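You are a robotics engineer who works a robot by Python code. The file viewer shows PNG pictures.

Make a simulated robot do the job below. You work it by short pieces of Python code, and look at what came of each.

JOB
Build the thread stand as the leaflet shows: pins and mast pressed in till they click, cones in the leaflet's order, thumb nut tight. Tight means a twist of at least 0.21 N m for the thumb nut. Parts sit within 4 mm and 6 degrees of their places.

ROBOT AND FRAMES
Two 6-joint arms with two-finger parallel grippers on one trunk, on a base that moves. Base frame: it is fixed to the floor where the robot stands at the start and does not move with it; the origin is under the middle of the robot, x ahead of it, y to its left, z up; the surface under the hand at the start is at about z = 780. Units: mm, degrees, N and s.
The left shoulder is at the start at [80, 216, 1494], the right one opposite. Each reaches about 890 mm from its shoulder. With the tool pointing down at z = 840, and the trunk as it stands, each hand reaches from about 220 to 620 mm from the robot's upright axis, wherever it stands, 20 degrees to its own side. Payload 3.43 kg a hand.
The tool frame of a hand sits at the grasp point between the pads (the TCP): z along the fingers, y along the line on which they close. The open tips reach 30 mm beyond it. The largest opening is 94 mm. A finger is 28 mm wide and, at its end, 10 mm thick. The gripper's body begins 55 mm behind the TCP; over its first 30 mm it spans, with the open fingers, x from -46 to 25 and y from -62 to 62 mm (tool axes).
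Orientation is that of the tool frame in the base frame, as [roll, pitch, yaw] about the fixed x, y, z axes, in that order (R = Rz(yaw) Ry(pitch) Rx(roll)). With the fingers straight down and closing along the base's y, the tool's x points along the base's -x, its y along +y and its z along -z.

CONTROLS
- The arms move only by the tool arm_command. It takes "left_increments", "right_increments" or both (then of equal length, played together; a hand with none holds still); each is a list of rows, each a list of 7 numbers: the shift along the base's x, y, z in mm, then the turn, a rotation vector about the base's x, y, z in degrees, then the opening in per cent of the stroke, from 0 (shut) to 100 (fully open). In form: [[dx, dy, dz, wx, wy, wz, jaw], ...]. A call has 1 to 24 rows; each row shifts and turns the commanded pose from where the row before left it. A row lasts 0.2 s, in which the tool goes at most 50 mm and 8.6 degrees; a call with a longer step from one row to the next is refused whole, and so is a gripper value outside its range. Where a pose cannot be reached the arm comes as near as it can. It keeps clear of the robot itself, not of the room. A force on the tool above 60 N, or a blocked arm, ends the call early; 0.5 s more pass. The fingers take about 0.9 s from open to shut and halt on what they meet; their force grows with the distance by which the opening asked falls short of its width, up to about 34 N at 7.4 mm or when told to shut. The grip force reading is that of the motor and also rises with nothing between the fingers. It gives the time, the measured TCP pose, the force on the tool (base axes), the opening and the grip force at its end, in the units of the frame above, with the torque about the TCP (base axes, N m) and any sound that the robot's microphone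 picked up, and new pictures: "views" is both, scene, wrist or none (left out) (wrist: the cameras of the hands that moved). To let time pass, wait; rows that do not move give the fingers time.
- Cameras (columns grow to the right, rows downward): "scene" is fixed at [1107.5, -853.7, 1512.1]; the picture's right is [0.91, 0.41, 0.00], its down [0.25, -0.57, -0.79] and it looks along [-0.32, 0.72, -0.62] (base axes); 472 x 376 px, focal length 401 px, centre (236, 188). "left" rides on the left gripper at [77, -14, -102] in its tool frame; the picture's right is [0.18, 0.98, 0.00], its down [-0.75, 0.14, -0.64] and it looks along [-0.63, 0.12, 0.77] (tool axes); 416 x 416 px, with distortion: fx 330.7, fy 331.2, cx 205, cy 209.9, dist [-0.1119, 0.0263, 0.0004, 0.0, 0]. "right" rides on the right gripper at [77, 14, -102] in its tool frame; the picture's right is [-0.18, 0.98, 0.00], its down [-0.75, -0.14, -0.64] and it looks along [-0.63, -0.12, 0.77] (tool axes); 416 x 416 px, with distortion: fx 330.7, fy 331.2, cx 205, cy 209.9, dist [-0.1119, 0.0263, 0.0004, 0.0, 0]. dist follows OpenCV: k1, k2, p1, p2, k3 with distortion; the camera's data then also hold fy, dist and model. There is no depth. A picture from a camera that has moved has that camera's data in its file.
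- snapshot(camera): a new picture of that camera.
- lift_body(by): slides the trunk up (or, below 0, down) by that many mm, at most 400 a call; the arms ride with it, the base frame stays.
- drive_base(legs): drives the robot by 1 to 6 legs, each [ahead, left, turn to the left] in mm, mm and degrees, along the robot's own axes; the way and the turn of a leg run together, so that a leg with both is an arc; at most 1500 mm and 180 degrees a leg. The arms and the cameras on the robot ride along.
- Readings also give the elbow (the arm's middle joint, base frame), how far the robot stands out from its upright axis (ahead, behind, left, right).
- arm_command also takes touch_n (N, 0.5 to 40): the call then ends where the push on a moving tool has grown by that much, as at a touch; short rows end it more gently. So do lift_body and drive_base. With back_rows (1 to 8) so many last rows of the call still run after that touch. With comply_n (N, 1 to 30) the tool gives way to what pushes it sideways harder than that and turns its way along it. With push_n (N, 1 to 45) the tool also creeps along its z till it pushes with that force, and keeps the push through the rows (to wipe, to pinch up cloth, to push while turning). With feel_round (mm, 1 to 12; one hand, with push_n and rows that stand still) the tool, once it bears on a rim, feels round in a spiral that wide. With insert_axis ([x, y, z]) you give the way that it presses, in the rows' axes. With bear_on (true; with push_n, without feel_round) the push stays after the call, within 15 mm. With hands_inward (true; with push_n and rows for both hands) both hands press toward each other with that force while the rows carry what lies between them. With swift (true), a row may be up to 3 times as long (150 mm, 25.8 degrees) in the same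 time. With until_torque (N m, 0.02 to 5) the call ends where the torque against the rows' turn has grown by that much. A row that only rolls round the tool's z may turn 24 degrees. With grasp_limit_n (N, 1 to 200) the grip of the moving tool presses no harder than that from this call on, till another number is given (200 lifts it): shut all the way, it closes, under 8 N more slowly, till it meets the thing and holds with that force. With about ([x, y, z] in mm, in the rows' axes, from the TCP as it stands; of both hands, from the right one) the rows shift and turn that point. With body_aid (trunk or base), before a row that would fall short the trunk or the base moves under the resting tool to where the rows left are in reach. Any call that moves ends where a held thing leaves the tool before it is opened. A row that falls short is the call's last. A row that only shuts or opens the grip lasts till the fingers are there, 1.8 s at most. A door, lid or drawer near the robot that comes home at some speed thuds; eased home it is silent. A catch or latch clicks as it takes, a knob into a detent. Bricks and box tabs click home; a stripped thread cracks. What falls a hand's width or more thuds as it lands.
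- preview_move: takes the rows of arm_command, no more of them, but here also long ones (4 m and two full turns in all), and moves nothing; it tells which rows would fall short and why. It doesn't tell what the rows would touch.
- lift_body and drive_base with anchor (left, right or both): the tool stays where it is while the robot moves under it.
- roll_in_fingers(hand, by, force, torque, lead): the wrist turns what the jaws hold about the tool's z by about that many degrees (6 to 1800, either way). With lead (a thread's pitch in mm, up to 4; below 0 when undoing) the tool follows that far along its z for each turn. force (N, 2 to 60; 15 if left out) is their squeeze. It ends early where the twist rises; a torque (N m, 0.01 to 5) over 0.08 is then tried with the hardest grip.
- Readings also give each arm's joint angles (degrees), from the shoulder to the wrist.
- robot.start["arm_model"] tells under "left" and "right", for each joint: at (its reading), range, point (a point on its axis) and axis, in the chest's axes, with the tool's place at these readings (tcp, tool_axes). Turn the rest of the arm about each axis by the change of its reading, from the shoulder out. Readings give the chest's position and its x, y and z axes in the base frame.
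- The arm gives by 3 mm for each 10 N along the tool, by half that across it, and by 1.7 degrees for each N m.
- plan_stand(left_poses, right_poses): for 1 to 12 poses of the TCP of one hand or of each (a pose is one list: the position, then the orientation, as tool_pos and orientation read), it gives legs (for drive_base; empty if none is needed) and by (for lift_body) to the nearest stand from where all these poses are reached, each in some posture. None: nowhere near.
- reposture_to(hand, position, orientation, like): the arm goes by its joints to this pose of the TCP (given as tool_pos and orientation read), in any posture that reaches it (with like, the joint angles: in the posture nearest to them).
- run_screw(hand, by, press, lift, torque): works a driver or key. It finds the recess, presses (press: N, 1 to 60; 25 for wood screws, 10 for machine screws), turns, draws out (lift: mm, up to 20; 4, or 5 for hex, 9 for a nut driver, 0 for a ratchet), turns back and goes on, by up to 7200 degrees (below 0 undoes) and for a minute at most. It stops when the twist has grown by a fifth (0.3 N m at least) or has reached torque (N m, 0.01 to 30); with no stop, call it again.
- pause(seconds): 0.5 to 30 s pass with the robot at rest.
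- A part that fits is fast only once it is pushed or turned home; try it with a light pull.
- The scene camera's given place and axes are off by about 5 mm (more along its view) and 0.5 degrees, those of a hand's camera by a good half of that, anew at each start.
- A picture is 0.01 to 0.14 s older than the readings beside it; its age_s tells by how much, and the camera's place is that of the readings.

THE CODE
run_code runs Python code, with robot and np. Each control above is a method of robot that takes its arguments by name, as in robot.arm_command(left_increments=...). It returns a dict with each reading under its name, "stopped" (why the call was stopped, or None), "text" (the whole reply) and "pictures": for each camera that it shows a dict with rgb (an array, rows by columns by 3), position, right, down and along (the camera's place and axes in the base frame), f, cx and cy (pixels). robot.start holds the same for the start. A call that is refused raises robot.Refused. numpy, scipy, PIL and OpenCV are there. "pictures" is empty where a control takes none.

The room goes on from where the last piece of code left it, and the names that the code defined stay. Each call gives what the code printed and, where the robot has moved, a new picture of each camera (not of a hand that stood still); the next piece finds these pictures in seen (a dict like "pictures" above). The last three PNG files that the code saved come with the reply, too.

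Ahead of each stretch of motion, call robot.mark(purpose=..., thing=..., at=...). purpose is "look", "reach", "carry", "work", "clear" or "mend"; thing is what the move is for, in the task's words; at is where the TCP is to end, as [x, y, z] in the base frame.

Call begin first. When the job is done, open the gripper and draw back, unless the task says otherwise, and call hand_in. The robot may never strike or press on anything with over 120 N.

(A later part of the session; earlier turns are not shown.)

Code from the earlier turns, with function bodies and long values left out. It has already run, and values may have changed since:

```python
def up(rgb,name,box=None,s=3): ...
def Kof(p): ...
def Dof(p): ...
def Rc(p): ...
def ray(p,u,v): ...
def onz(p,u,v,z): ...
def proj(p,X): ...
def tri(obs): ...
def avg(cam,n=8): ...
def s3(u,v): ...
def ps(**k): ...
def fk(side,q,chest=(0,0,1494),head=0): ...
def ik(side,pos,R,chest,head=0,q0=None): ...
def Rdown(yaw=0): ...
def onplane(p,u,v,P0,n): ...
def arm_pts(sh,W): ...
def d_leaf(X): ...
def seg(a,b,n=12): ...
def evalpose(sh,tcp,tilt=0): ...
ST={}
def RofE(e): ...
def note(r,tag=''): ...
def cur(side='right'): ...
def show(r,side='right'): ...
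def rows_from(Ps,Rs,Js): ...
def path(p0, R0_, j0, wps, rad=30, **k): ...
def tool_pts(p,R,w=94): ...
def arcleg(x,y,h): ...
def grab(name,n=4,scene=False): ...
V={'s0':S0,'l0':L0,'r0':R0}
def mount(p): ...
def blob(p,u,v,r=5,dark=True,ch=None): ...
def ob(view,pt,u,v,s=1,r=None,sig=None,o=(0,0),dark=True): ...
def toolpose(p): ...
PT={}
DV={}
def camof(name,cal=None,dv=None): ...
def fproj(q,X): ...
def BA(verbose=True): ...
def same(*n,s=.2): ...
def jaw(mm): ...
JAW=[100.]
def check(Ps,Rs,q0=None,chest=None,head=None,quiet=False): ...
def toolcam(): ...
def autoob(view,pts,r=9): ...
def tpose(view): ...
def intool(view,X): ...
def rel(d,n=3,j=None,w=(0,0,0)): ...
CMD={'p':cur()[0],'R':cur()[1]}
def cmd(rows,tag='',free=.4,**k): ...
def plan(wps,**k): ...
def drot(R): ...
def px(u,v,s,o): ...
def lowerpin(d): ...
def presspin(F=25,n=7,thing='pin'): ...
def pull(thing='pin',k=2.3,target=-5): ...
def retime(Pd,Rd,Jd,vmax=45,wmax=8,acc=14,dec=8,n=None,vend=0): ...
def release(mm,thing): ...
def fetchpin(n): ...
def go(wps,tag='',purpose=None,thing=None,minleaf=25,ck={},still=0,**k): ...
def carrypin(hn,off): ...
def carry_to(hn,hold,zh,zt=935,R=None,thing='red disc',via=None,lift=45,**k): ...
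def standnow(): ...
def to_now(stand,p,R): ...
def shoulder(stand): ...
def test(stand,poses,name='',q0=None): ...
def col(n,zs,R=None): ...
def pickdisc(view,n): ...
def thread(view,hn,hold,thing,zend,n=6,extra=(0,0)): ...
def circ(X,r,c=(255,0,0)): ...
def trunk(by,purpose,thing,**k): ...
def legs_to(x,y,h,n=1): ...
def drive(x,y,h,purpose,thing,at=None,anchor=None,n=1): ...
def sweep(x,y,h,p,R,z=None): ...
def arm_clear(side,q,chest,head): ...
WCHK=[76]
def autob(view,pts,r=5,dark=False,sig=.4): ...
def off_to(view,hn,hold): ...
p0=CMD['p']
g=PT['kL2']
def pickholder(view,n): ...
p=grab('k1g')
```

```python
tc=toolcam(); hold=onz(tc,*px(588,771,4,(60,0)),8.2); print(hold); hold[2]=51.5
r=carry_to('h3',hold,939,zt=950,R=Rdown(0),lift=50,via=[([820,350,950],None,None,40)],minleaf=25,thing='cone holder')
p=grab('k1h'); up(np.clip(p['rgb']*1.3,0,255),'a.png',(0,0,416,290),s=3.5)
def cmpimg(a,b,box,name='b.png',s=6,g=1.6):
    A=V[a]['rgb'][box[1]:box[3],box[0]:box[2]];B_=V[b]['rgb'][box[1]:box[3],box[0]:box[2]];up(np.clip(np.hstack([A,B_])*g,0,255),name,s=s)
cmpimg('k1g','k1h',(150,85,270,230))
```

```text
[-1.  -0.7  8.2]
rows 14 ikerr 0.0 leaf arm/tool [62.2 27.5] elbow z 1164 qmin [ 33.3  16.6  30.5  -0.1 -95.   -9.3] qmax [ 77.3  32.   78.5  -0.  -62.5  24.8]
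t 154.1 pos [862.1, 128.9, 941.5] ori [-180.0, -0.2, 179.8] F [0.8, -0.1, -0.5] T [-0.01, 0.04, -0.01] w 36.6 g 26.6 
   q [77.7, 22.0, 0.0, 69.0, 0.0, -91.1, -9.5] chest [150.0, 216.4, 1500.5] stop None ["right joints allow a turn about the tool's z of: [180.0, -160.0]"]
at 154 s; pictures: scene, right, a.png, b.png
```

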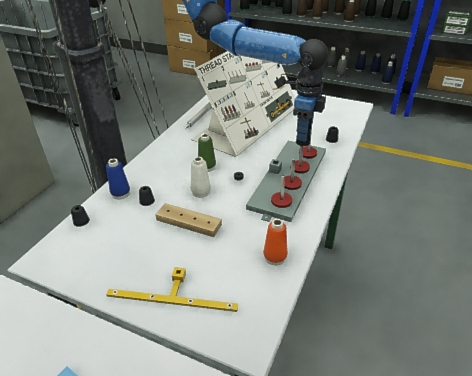

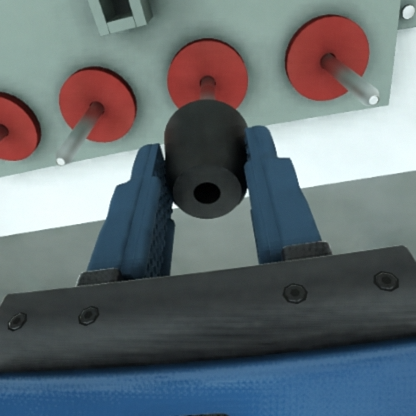

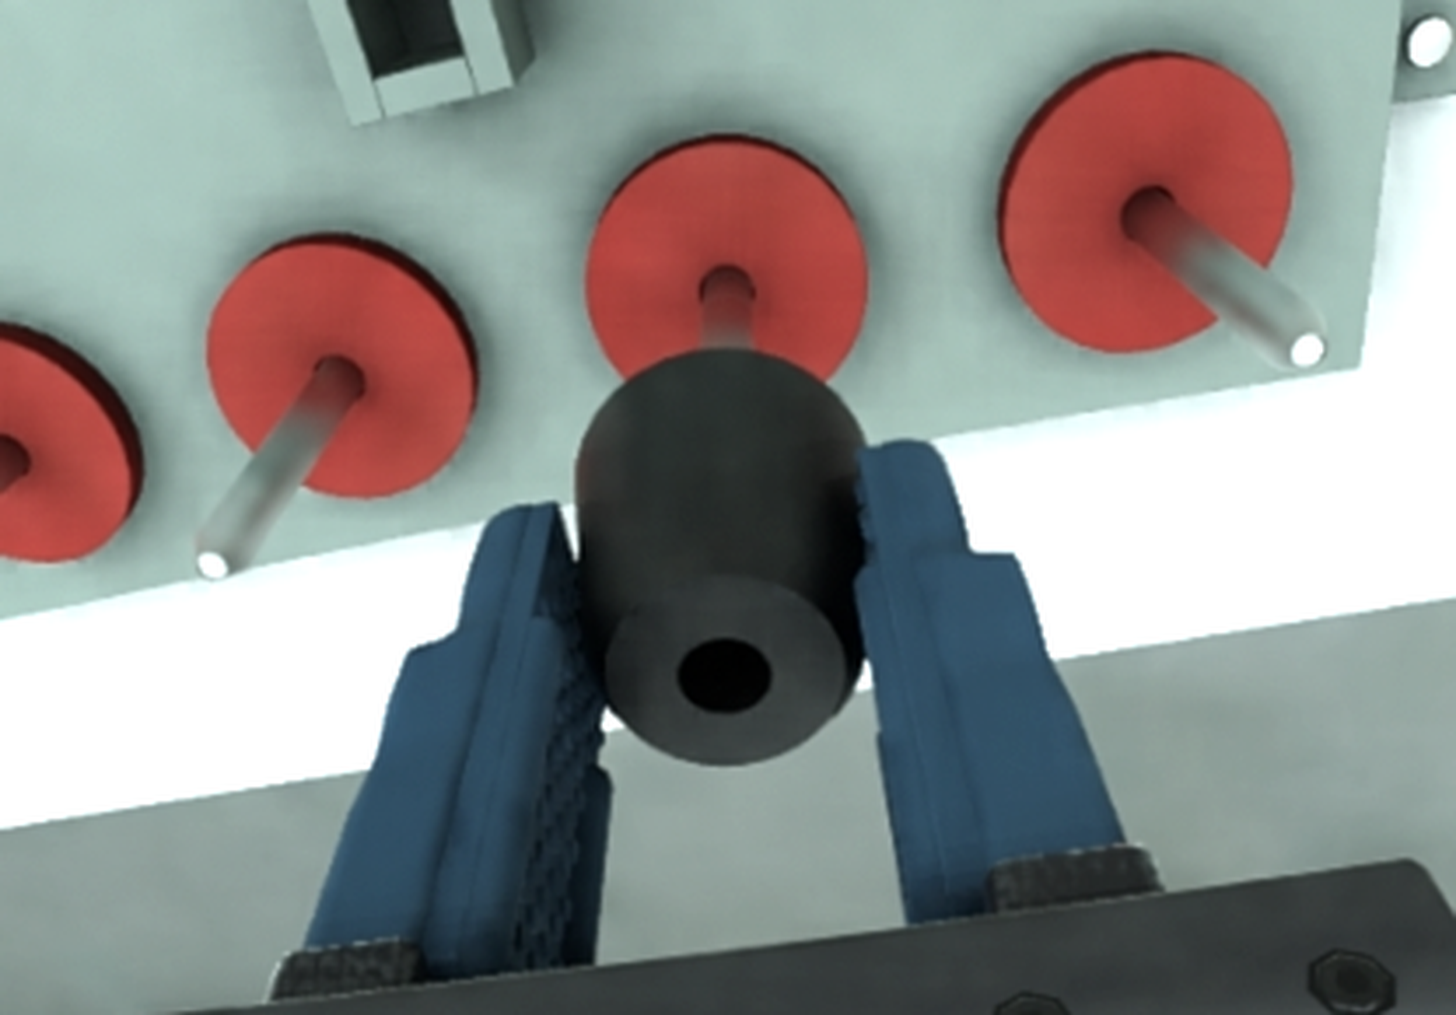

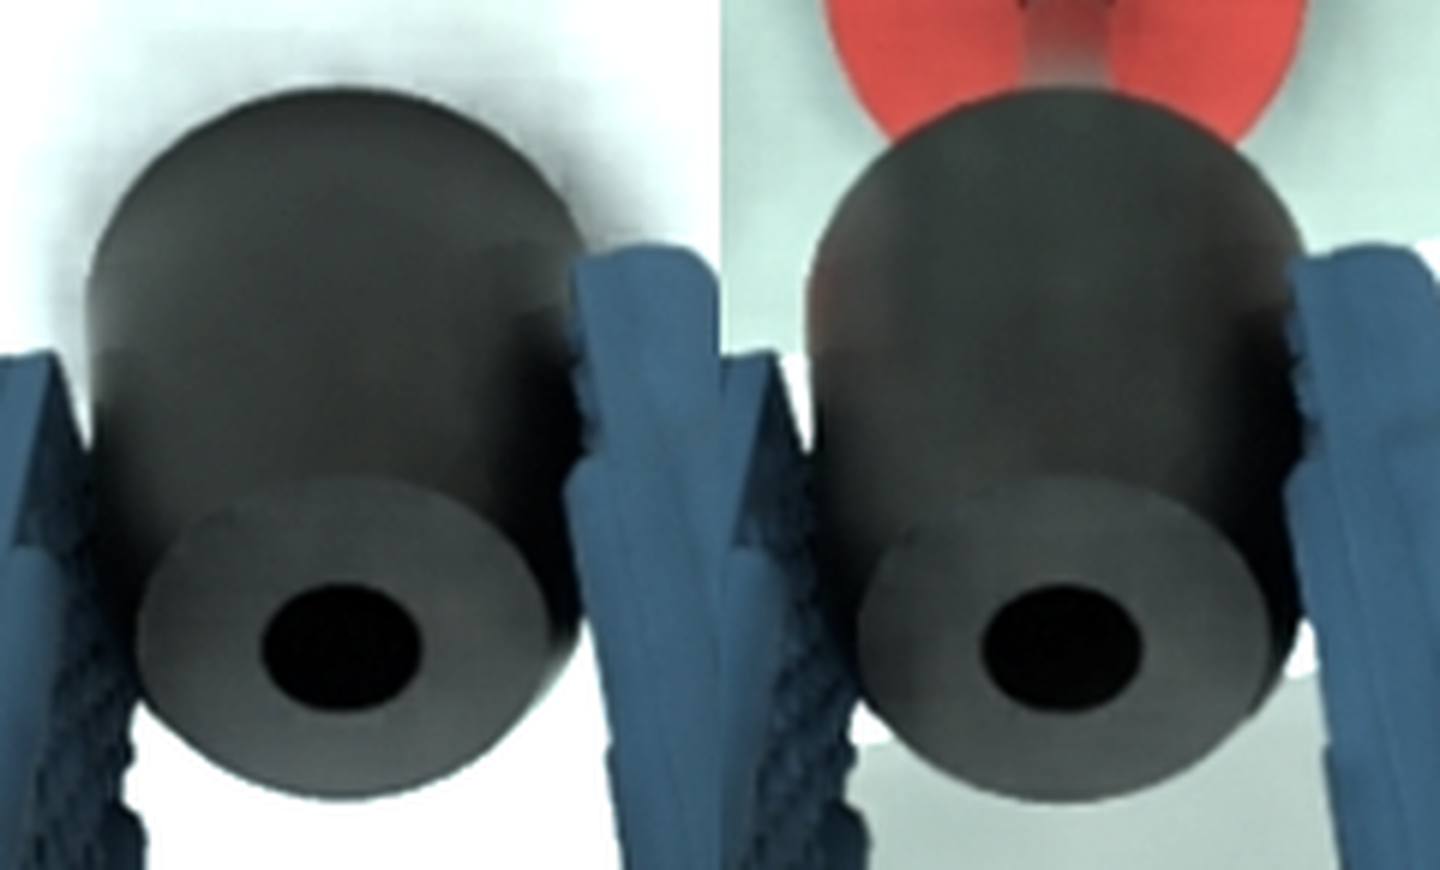

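```python
for n,u,v in [('t2',212,564),('t4',1306,349),('so1',354,125),('so2',514,85),('si1',374,79),('si2',464,55),('bc1',1361,367),('lug2',1429,41)]: ob('k1h',n,u,v,3.5,sig=.5)
BA(False);print(np.round(DV['k1h'],2),[PT['t'+i] for i in '1234'])
def seat(zend,thing,op):
    z=cur()[0][2]
    r=cmd(rel([0,0,zend+3.5-z],5),'slide',free=0)
    r=cmd([[0,0,-2,0,0,0,JAW[0]]]*4,'seat',touch_n=3,free=0)
    return r
r=thread('k1h','h3',hold,'cone holder',855,n=6)
if not r['stopped']:
    r=seat(855,'cone holder',50)
```

```text
[ 0.2 -0.1 -0.6  0.   0.  -0. ] [array([860.8, -37.7, 881.8]), array([862. ,  43.6, 881.8]), array([859.9, 129.3, 882. ]), array([859.3, 214.7, 881.8])]
off [-2.3  1.6 -8.1] cmd-meas [-0.8  1.1 -1.5]
t 156.2 pos [858.8, 131.1, 909.9] ori [-180.0, -0.2, 179.8] F [0.5, 0.4, -0.8] T [-0.01, -0.01, -0.01] w 36.6 g 26.6 
   q [77.6, 22.3, 0.0, 62.9, 0.0, -85.4, -9.3] chest [150.1, 216.3, 1500.5] stop None ["right joints allow a turn about the tool's z of: [180.0, -160.0]"]
t 157.7 pos [859.7, 131.4, 857.3] ori [-180.0, 0.2, 179.9] F [2.0, -1.4, 1.5] T [-0.06, -0.14, -0.01] w 36.6 g 26.4 
   q [77.5, 25.8, 0.0, 47.4, 0.0, -73.0, -9.2] chest [150.3, 216.1, 1500.6] stop None ["right joints allow a turn about the tool's z of: [180.0, -160.0]"]
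t 158.7 pos [859.5, 131.3, 857.0] ori [-179.9, 0.4, 179.9] F [2.5, -0.5, 0.4] T [0.0, -0.06, -0.01] w 36.6 g 27.1 
   q [77.5, 25.6, 0.0, 47.7, 0.0, -72.9, -9.3] chest [150.3, 216.6, 1500.5] stop stopped in row 2 (right hand): the force on the tool changed by as much as was asked; the commanded pose now lies on the row's line, as far along as the tool got ["right joints allow a turn about the tool's z of: [180.0, -160.0]", "stopped in row 2 (right hand): the force on the tool changed by as much as was asked; the commanded pose now lies on the row's line, as far along as the tool got"]
at 159 s; pictures: scene, right
```

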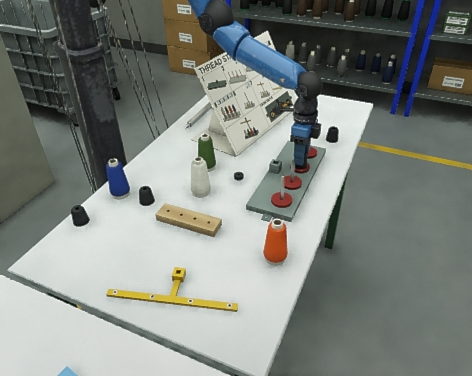

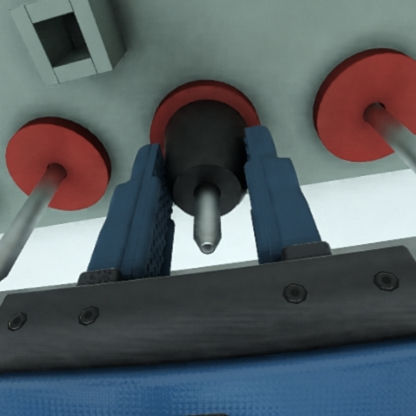

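```python
release(56,'cone holder'); p=grab('k1r')
p0=CMD['p'];g=PT['kL1']
r=go([([p0[0],p0[1],935],None,None,20),([g[0],g[1],942],Rdown(10),None)],'over kL1','reach','cone holder',minleaf=45)
o=check([CMD['p']-[0,0,70],CMD['p']-[0,0,113]],[CMD['R']]*2,chest=np.array(ST['chest position'])-[0,0,70])
assert o[:,1:3].min()>45
r=trunk(-70,'reach','cone holder')
p=grab('k2a',scene=True); up(p['rgb'],'a.png',(60,0,360,280),s=4)
up(V['s_k2a']['rgb'],'b.png',(260,120,340,220),s=10); up(np.clip(V['k1r']['rgb']*1.5,0,255),'c.png',(60,0,360,280),s=4)
```

```text
t 159.7 pos [859.0, 129.7, 857.6] ori [180.0, 0.0, 179.9] F [0.0, 0.1, 0.4] T [0.01, -0.01, 0.04] w 56.0 g 0.1 
   q [77.6, 25.7, 0.0, 47.6, 0.1, -73.3, -9.4] chest [150.1, 216.3, 1500.5] stop None ["right joints allow a turn about the tool's z of: [180.0, -160.0]"]
rows 11 ikerr 0.0 leaf arm/tool [ 87.9 166.8] elbow z 1178 qmin [ 52.2  21.9  46.4  -0.  -89.8  -9.4] qmax [ 77.4  34.4  67.3  -0.  -72.8   5.8]
t 162.4 pos [904.0, 360.2, 940.9] ori [-179.9, 0.0, -169.9] F [0.2, 0.1, 0.3] T [-0.03, -0.03, -0.03] w 56.0 g 0.0 
   q [52.1, 34.0, 0.0, 49.6, -0.1, -83.6, 6.0] chest [150.1, 216.4, 1500.5] stop None ["right joints allow a turn about the tool's z of: [160.0, -170.0]"]
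rows 1 ikerr 0.0 leaf arm/tool [ 84.  152.9] elbow z 1153 qmin [ 52.1  34.4  31.1  -0.1 -82.9   5.9] qmax [ 52.1  39.4  48.5  -0.  -70.5   5.9]
t 163.8 pos [903.8, 361.2, 872.7] ori [-179.9, 0.0, -169.9] F [-1.0, 0.1, 0.0] T [0.02, 0.03, -0.02] w 56.0 g 0.0 
   q [52.0, 34.2, 0.0, 48.7, -0.1, -82.9, 6.0] chest [149.7, 217.3, 1431.7] stop None []
at 164 s; pictures: scene, right, left, a.png, b.png, c.png
```

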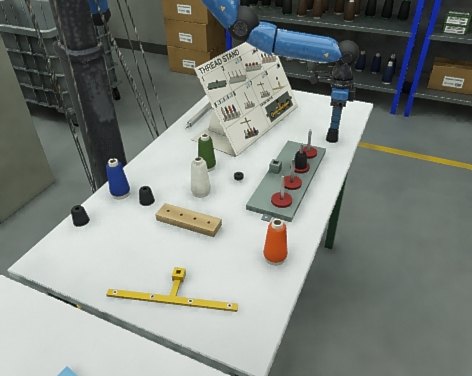

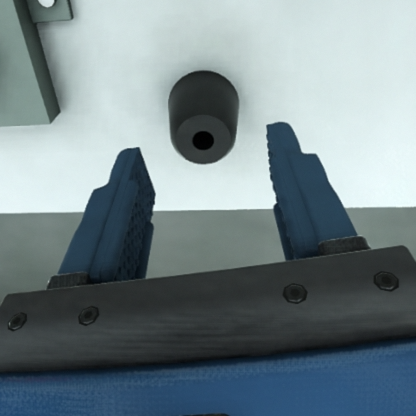

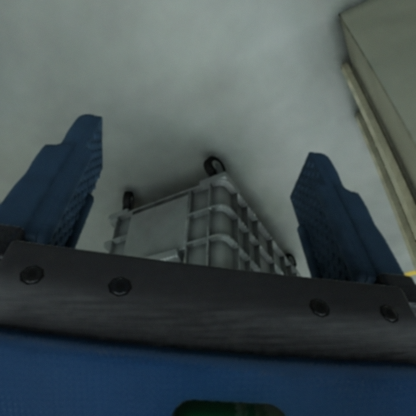

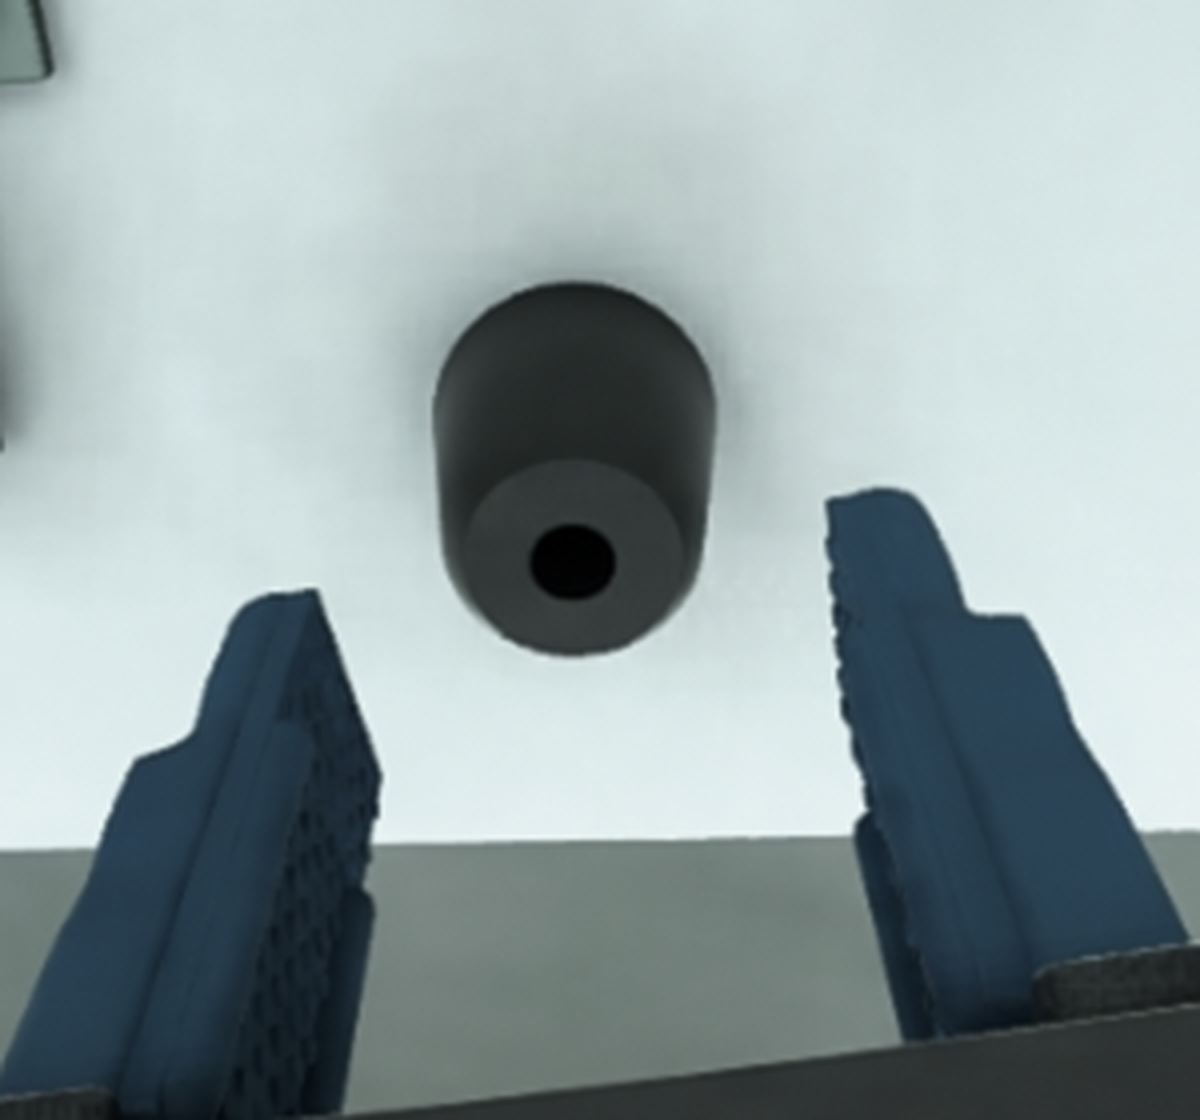

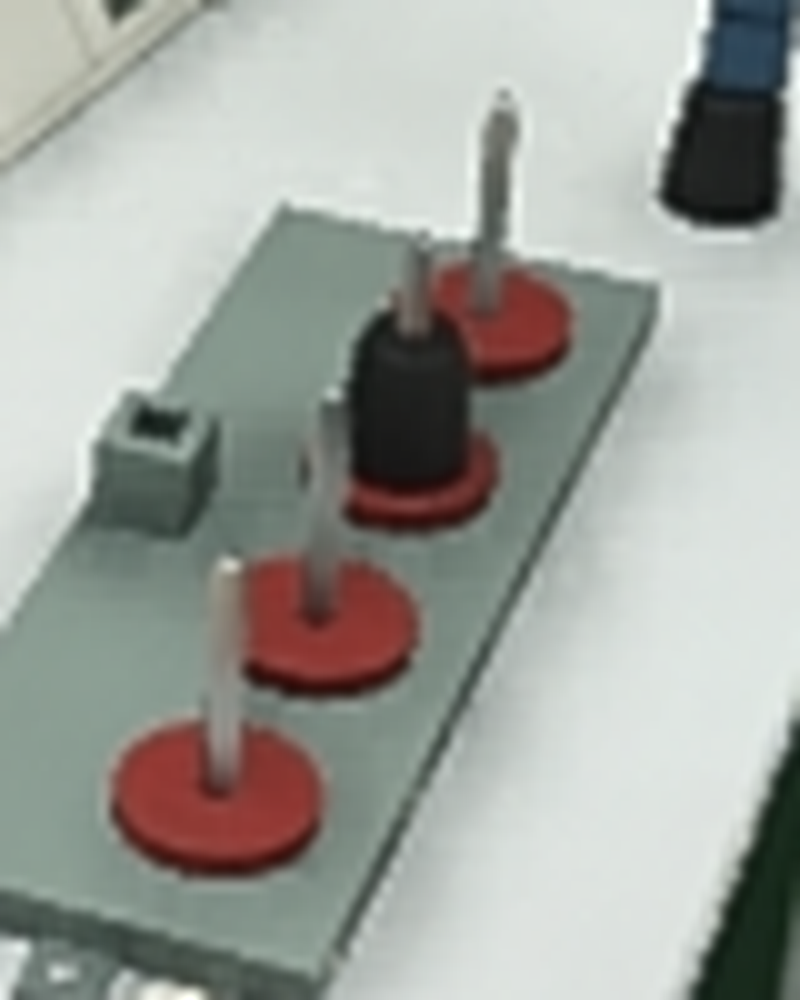

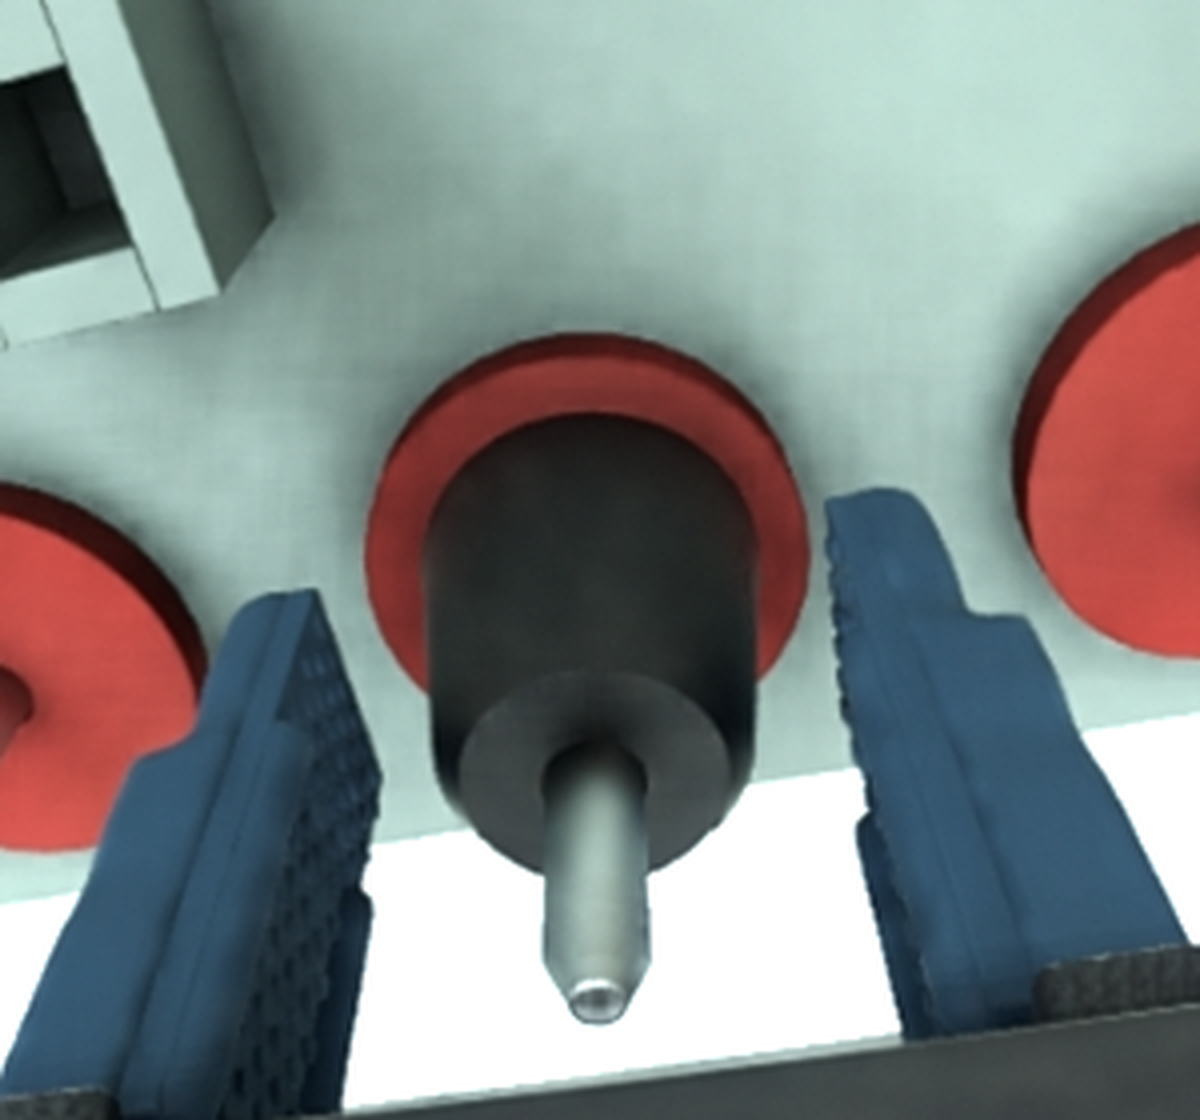

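```python
ob('k2a','kL1',573,562,4,o=(60,0),sig=.3)
for n,u,v in [('so2',222,292),('si2',132,246),('si3',64,64)]: ob('k1r',n,u,v,4,o=(60,0),sig=.5)
r=pickholder('k2a','kL1')
p=grab('k2g')
def holdof(view):
    u,v=blob(V[view],207,193,17); h=onz(toolcam(),u,v,V[view]['st']['right_tool_pos'][2]-821); print('hole px',round(u,1),round(v,1),h); h[2]+=43.3; return h
hold=holdof('k2g')
assert 34<r['right_gripper_width']<39
r=trunk(68,'carry','cone holder')
t=PT['h4']-Rdown(0)@hold;p0=CMD['p']
r=go([([t[0]+14,t[1]+50,950],Rdown(0),None,30),([t[0],t[1],950],None,None,10),([t[0],t[1],940],None,None)],'hover h4','carry','cone holder',still=2,minleaf=45)
p=grab('k2h'); up(np.clip(p['rgb']*1.3,0,255),'a.png',(0,0,416,290),s=3.5); cmpimg('k2g','k2h',(150,85,270,230))
```

```text
[904.4 358.7 821.1] [ 0.4 -0.1  0.2 -0.  -0.   0. ] [  0.3  -2.4 -51.8] cmd-meas [ 0.5 -1.  -0.6]
t 165.2 pos [903.8, 358.2, 829.0] ori [-179.9, 0.0, -169.9] F [0.1, -0.3, 0.3] T [0.0, -0.01, -0.01] w 52.0 g 0.0 
   q [52.3, 38.0, 0.0, 34.2, -0.1, -72.3, 5.8] chest [151.9, 215.8, 1429.0] stop None ["right joints allow a turn about the tool's z of: [160.0, -170.0]"]
t 166.1 pos [903.8, 358.3, 828.5] ori [-179.9, -0.1, -169.9] F [-0.4, -0.7, 0.5] T [0.0, 0.01, -0.01] w 37.9 g 33.3 
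   q [52.3, 38.2, 0.0, 33.8, -0.1, -72.0, 5.8] chest [151.9, 215.8, 1429.0] stop None ["right joints allow a turn about the tool's z of: [160.0, -170.0]"]
hole px 206.4 193.1 [-0.6 -0.8  7.5]
t 167.5 pos [904.4, 358.2, 896.1] ori [-179.9, 0.0, -169.9] F [0.2, -0.2, 0.6] T [-0.02, -0.03, 0.0] w 37.9 g 33.5 
   q [52.2, 38.3, 0.0, 33.4, -0.1, -71.7, 5.8] chest [151.3, 216.4, 1498.0] stop None []
rows 8 ikerr 0.0 leaf arm/tool [ 78.1 186.8] elbow z 1171 qmin [ 52.1  20.3  32.7  -0.1 -93.6   0.7] qmax [ 67.3  38.6  72.9  -0.  -71.3   6.5]
t 169.7 pos [859.3, 215.4, 940.8] ori [180.0, 0.2, -179.9] F [-0.4, 0.1, -1.1] T [-0.05, -0.01, 0.01] w 37.9 g 33.8 
   q [67.5, 20.2, 0.0, 72.2, 0.0, -92.3, 0.5] chest [151.3, 216.5, 1498.0] stop None ["right joints allow a turn about the tool's z of: [170.0, -170.0]"]
at 170 s; pictures: scene, right, left, a.png, b.png
```

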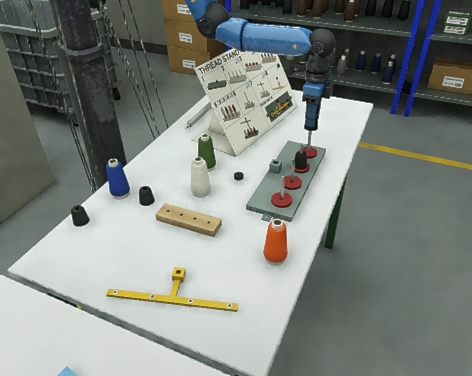

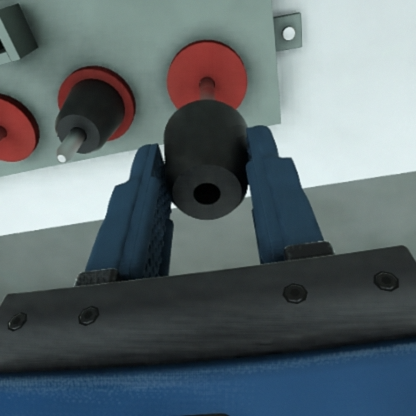

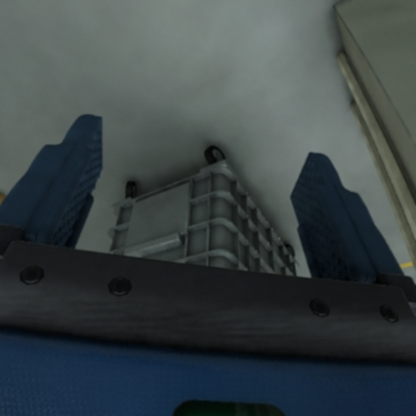

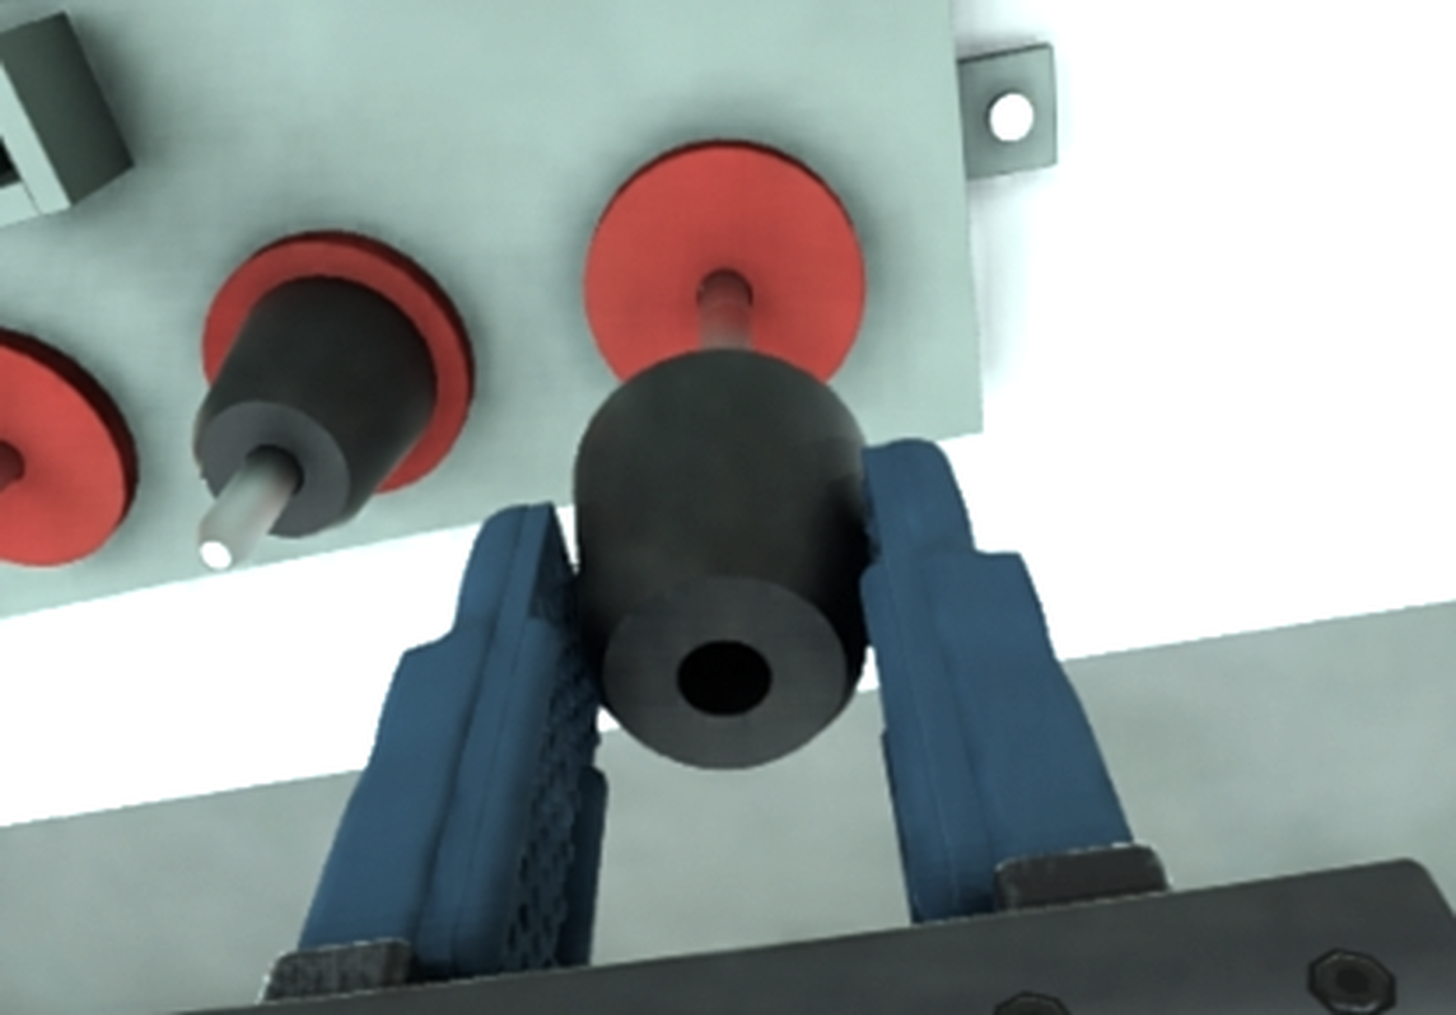

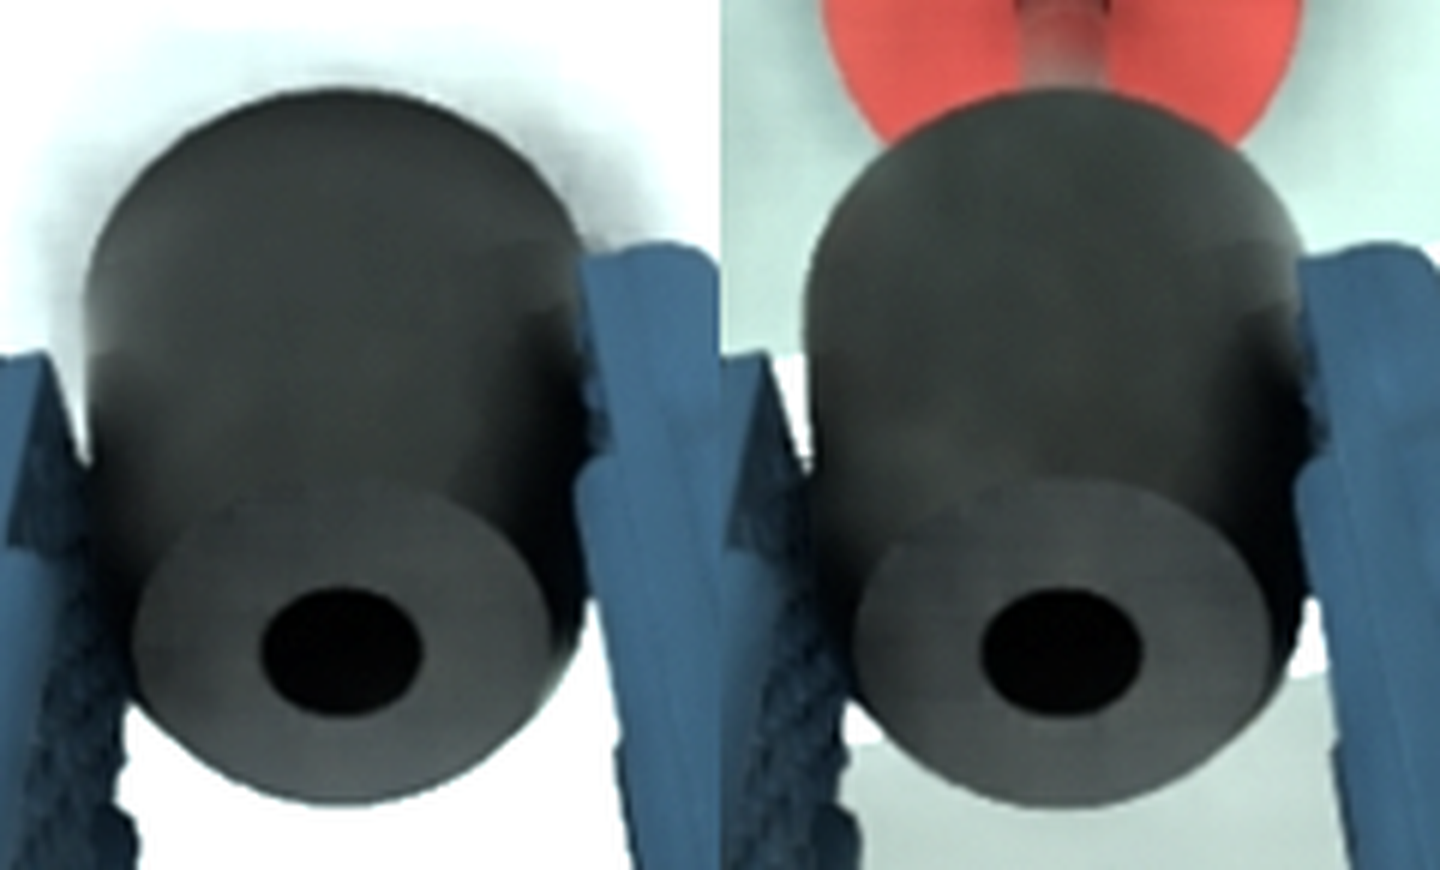

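```python
for n,u,v in [('so2',71,207),('si2',20,180),('bc1',983,433),('lug2',1011,116)]: ob('k2h',n,u,v,3.5,sig=.5)
BA(False);print(np.round(DV['k2h'],2),PT['h4'])
def off_to(view,hn,hold):
    t,Rt=tpose(view); return PT[hn]+[0,0,86]-(t+Rt@hold)
r=thread('k2h','h4',hold,'cone holder',856,n=6)
if not r['stopped']:
    r=seat(855,'cone holder',50)
    if cur()[0][2]<860: release(56,'cone holder')
```

```text
[ 0.3 -0.1  0.2 -0.  -0.   0. ] [860.8 214.9 795.2]
off [ 0.4  0.4 -9. ] cmd-meas [ 0.5  0.1 -0.5]
t 171.7 pos [860.9, 215.6, 909.1] ori [180.0, 0.2, -179.9] F [0.3, 0.9, -0.5] T [0.01, 0.0, 0.0] w 37.9 g 34.0 
   q [67.5, 21.2, 0.0, 64.7, 0.0, -85.9, 0.4] chest [151.3, 216.5, 1498.0] stop None ["right joints allow a turn about the tool's z of: [170.0, -170.0]"]
t 173.1 pos [860.8, 214.8, 859.4] ori [179.9, 0.2, -179.8] F [1.6, 0.7, -0.8] T [0.08, -0.02, -0.02] w 37.9 g 33.4 
   q [67.7, 24.0, 0.0, 51.0, 0.1, -74.9, 0.2] chest [151.3, 216.7, 1498.0] stop None ["right joints allow a turn about the tool's z of: [170.0, -170.0]"]
t 174.4 pos [860.7, 215.0, 854.8] ori [180.0, 0.1, -179.9] F [0.1, 0.4, 0.5] T [-0.02, 0.02, 0.0] w 37.9 g 33.8 
   q [67.6, 24.4, 0.0, 49.8, 0.0, -74.1, 0.4] chest [151.1, 216.4, 1498.0] stop stopped in row 4 (right hand): the force on the tool changed by as much as was asked; the commanded pose now lies on the row's line, as far along as the tool got ["right joints allow a turn about the tool's z of: [170.0, -170.0]", "stopped in row 4 (right hand): the force on the tool changed by as much as was asked; the commanded pose now lies on the row's line, as far along as the tool got"]
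t 175.1 pos [860.8, 215.1, 854.5] ori [180.0, 0.1, -179.9] F [-0.5, -1.2, -0.2] T [0.0, 0.02, 0.02] w 55.9 g 0.0 
   q [67.5, 24.4, 0.0, 49.7, 0.0, -74.1, 0.4] chest [151.2, 216.5, 1498.0] stop None ["right joints allow a turn about the tool's z of: [170.0, -170.0]"]
at 175 s; pictures: scene, right
```

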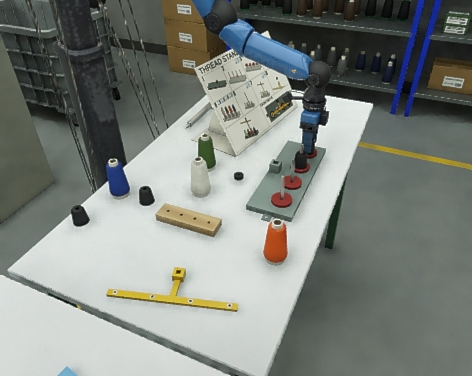

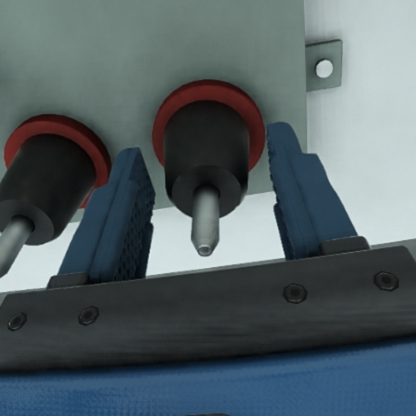

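```python
p0=CMD['p']
r=go([([p0[0],p0[1],948],None,None)],'up','clear','cone holder',dec=14,minleaf=45)
r=drive(149,248,25,'reach','cone holder')
g=PT['kR2'];print(g)
r=go([([g[0],g[1],946],Rdown(-20),None)],'over kR2','reach','cone holder')
r=trunk(-73,'reach','cone holder')
p=grab('k3a',scene=True); up(p['rgb'],'a.png',(0,0,416,290),s=3.5)
```

```text
rows 5 ikerr 0.0 leaf arm/tool [ 78.1 152.7] elbow z 1171 qmin [ 67.3  20.3  48.8  -0.  -93.3   0.6] qmax [ 67.3  24.8  73.1  -0.  -73.5   0.6]
t 176.5 pos [856.4, 214.5, 948.7] ori [180.0, 0.1, -179.9] F [-0.3, -0.6, 0.0] T [0.0, 0.02, -0.01] w 55.9 g 0.1 
   q [67.6, 19.7, 0.0, 74.3, 0.0, -94.0, 0.3] chest [151.4, 216.5, 1498.0] stop None ["right joints allow a turn about the tool's z of: [170.0, -170.0]"]
t 179.0 pos [657.9, -242.9, 949.0] ori [180.0, 0.1, 136.4] F [0.0, 0.0, -0.3] T [-0.06, -0.01, 0.04] w 55.9 g 0.1 
   q [67.7, 19.8, 0.0, 74.3, 0.0, -94.0, 0.3] chest [147.7, 246.7, 1497.6] stop None []
   stand [150.5, 246.3, 24.3]
[ 508.9 -172.6  821.1]
rows 8 ikerr 0.0 leaf arm/tool [160.  259.4] elbow z 1134 qmin [ 67.3  -5.   74.1  -0.  -99.8 -32. ] qmax [ 76.3  19.8 104.8  -0.  -93.8   0.5]
t 180.8 pos [508.1, -174.4, 948.9] ori [-179.9, -0.2, 159.9] F [0.6, 1.1, 0.3] T [0.01, 0.03, -0.01] w 55.9 g 0.0 
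   q [76.5, -4.7, 0.0, 104.9, -0.1, -100.2, -32.1] chest [147.9, 246.2, 1497.6] stop None ["right joints allow a turn about the tool's z of: [200.0, -140.0]"]
t 182.3 pos [508.8, -173.6, 876.2] ori [-179.9, -0.3, 159.8] F [0.3, -0.3, 0.7] T [0.03, 0.0, 0.01] w 55.9 g 0.1 
   q [76.4, -4.8, 0.0, 104.7, -0.2, -100.0, -32.0] chest [149.0, 245.9, 1428.0] stop None []
at 182 s; pictures: scene, right, left, a.png
```

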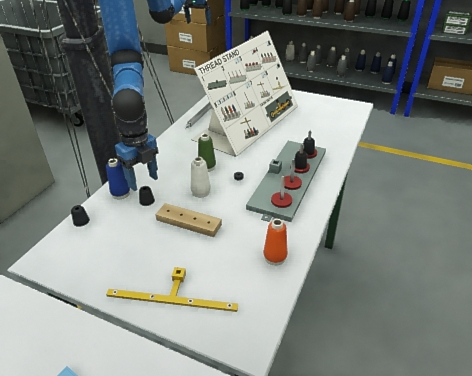

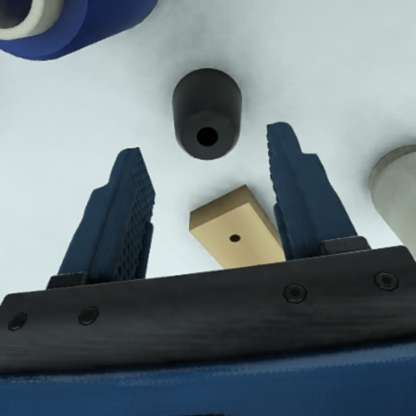

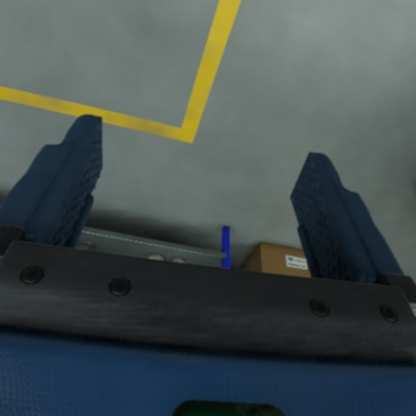

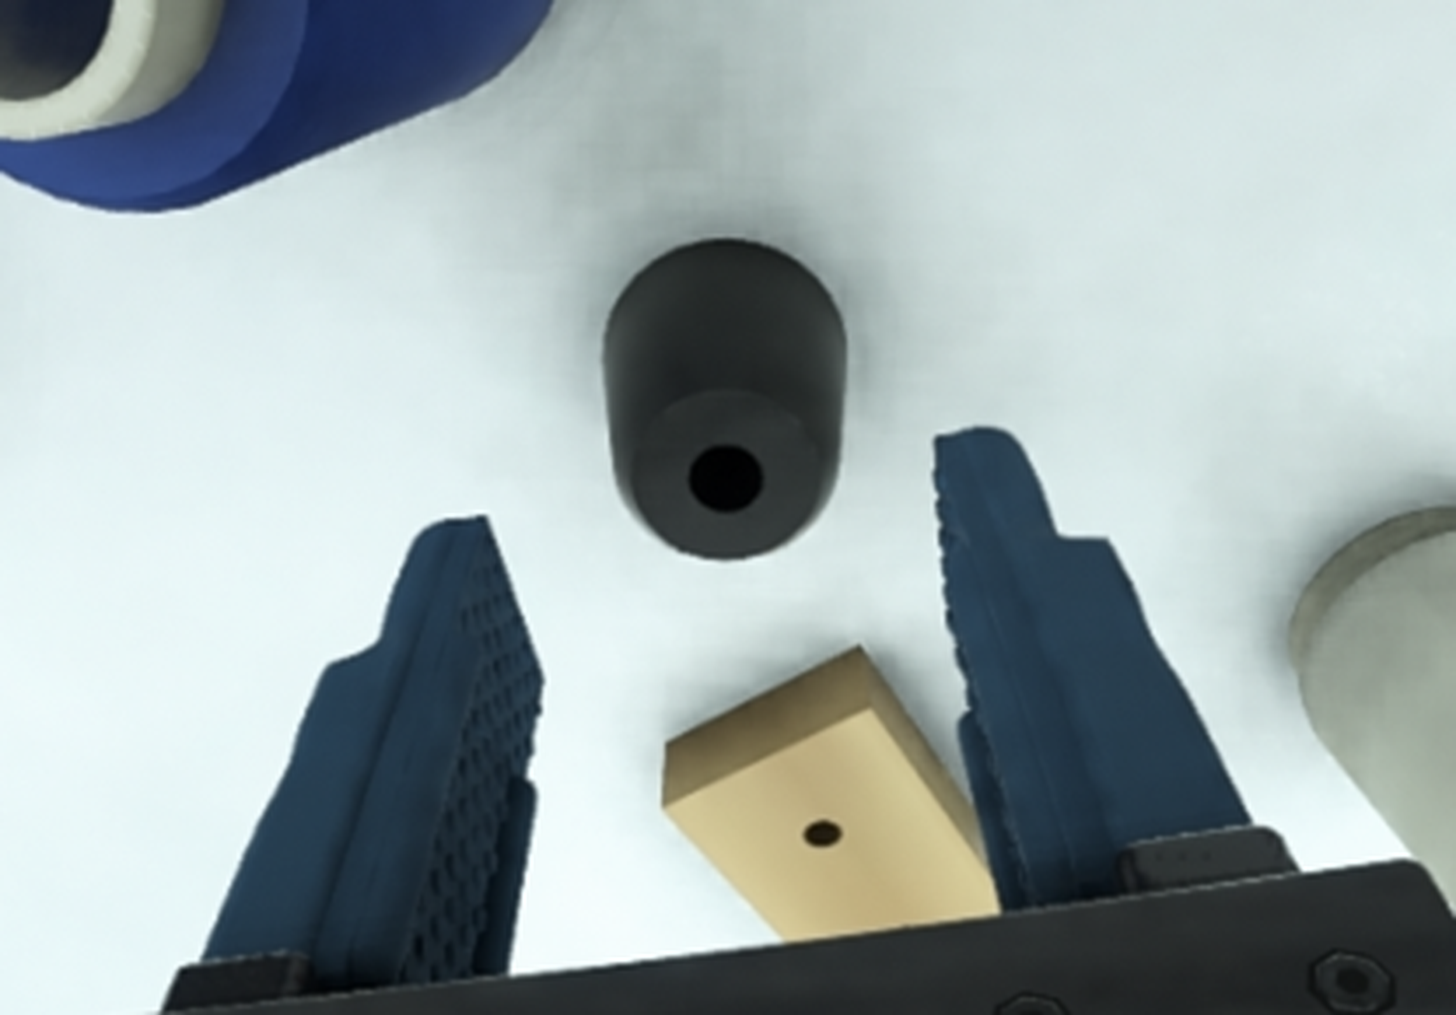

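```python
ob('k3a','kR2',726,479,3.5,sig=.3)
r=pickholder('k3a','kR2')
p=grab('k3g');hold=holdof('k3g')
assert 34<r['right_gripper_width']<39
r=carry_to('h2',hold,940,zt=952,R=Rdown(0),lift=952-CMD['p'][2],thing='cone holder')
p=grab('k3h'); up(np.clip(p['rgb']*1.3,0,255),'a.png',(0,0,416,290),s=3.5); cmpimg('k3g','k3h',(150,85,270,230))
```

```text
[ 508.2 -173.   821.2] [ 0.1  0.2 -0.   0.  -0.  -0. ] [ -0.7   0.4 -54.9] cmd-meas [-0.1  0.1 -1. ]
t 183.7 pos [508.3, -174.6, 831.0] ori [-179.9, -0.3, 159.8] F [0.0, 0.1, 0.6] T [-0.02, -0.01, -0.01] w 52.1 g 0.0 
   q [76.5, -4.7, 0.0, 96.5, -0.2, -91.9, -32.1] chest [149.0, 245.8, 1427.9] stop None ["right joints allow a turn about the tool's z of: [200.0, -140.0]"]
t 185.0 pos [508.4, -174.5, 830.8] ori [-179.8, -0.3, 159.8] F [-0.1, 0.6, -0.7] T [0.02, 0.02, 0.0] w 37.6 g 33.7 
   q [76.5, -4.7, 0.0, 96.4, -0.2, -91.8, -32.0] chest [149.0, 245.9, 1427.9] stop None ["right joints allow a turn about the tool's z of: [200.0, -140.0]"]
hole px 206.0 189.8 [-0.3 -0.6  9.8]
rows 17 ikerr 0.0 leaf arm/tool [ 69.4 182.3] elbow z 1064 qmin [  28.2   -5.3   62.2   -0.1 -113.5  -32.2] qmax [ 76.7  33.9 115.5  -0.  -91.3  -3.8]
t 189.5 pos [861.9, 47.8, 940.7] ori [179.7, 0.1, -179.9] F [-0.2, 0.4, 0.5] T [-0.01, -0.03, 0.01] w 37.6 g 33.5 
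   q [28.2, 34.1, 0.0, 62.2, 0.2, -96.3, -4.1] chest [149.2, 245.9, 1427.9] stop None ["right joints allow a turn about the tool's z of: [170.0, -160.0]"]
at 190 s; pictures: scene, right, a.png, b.png
```

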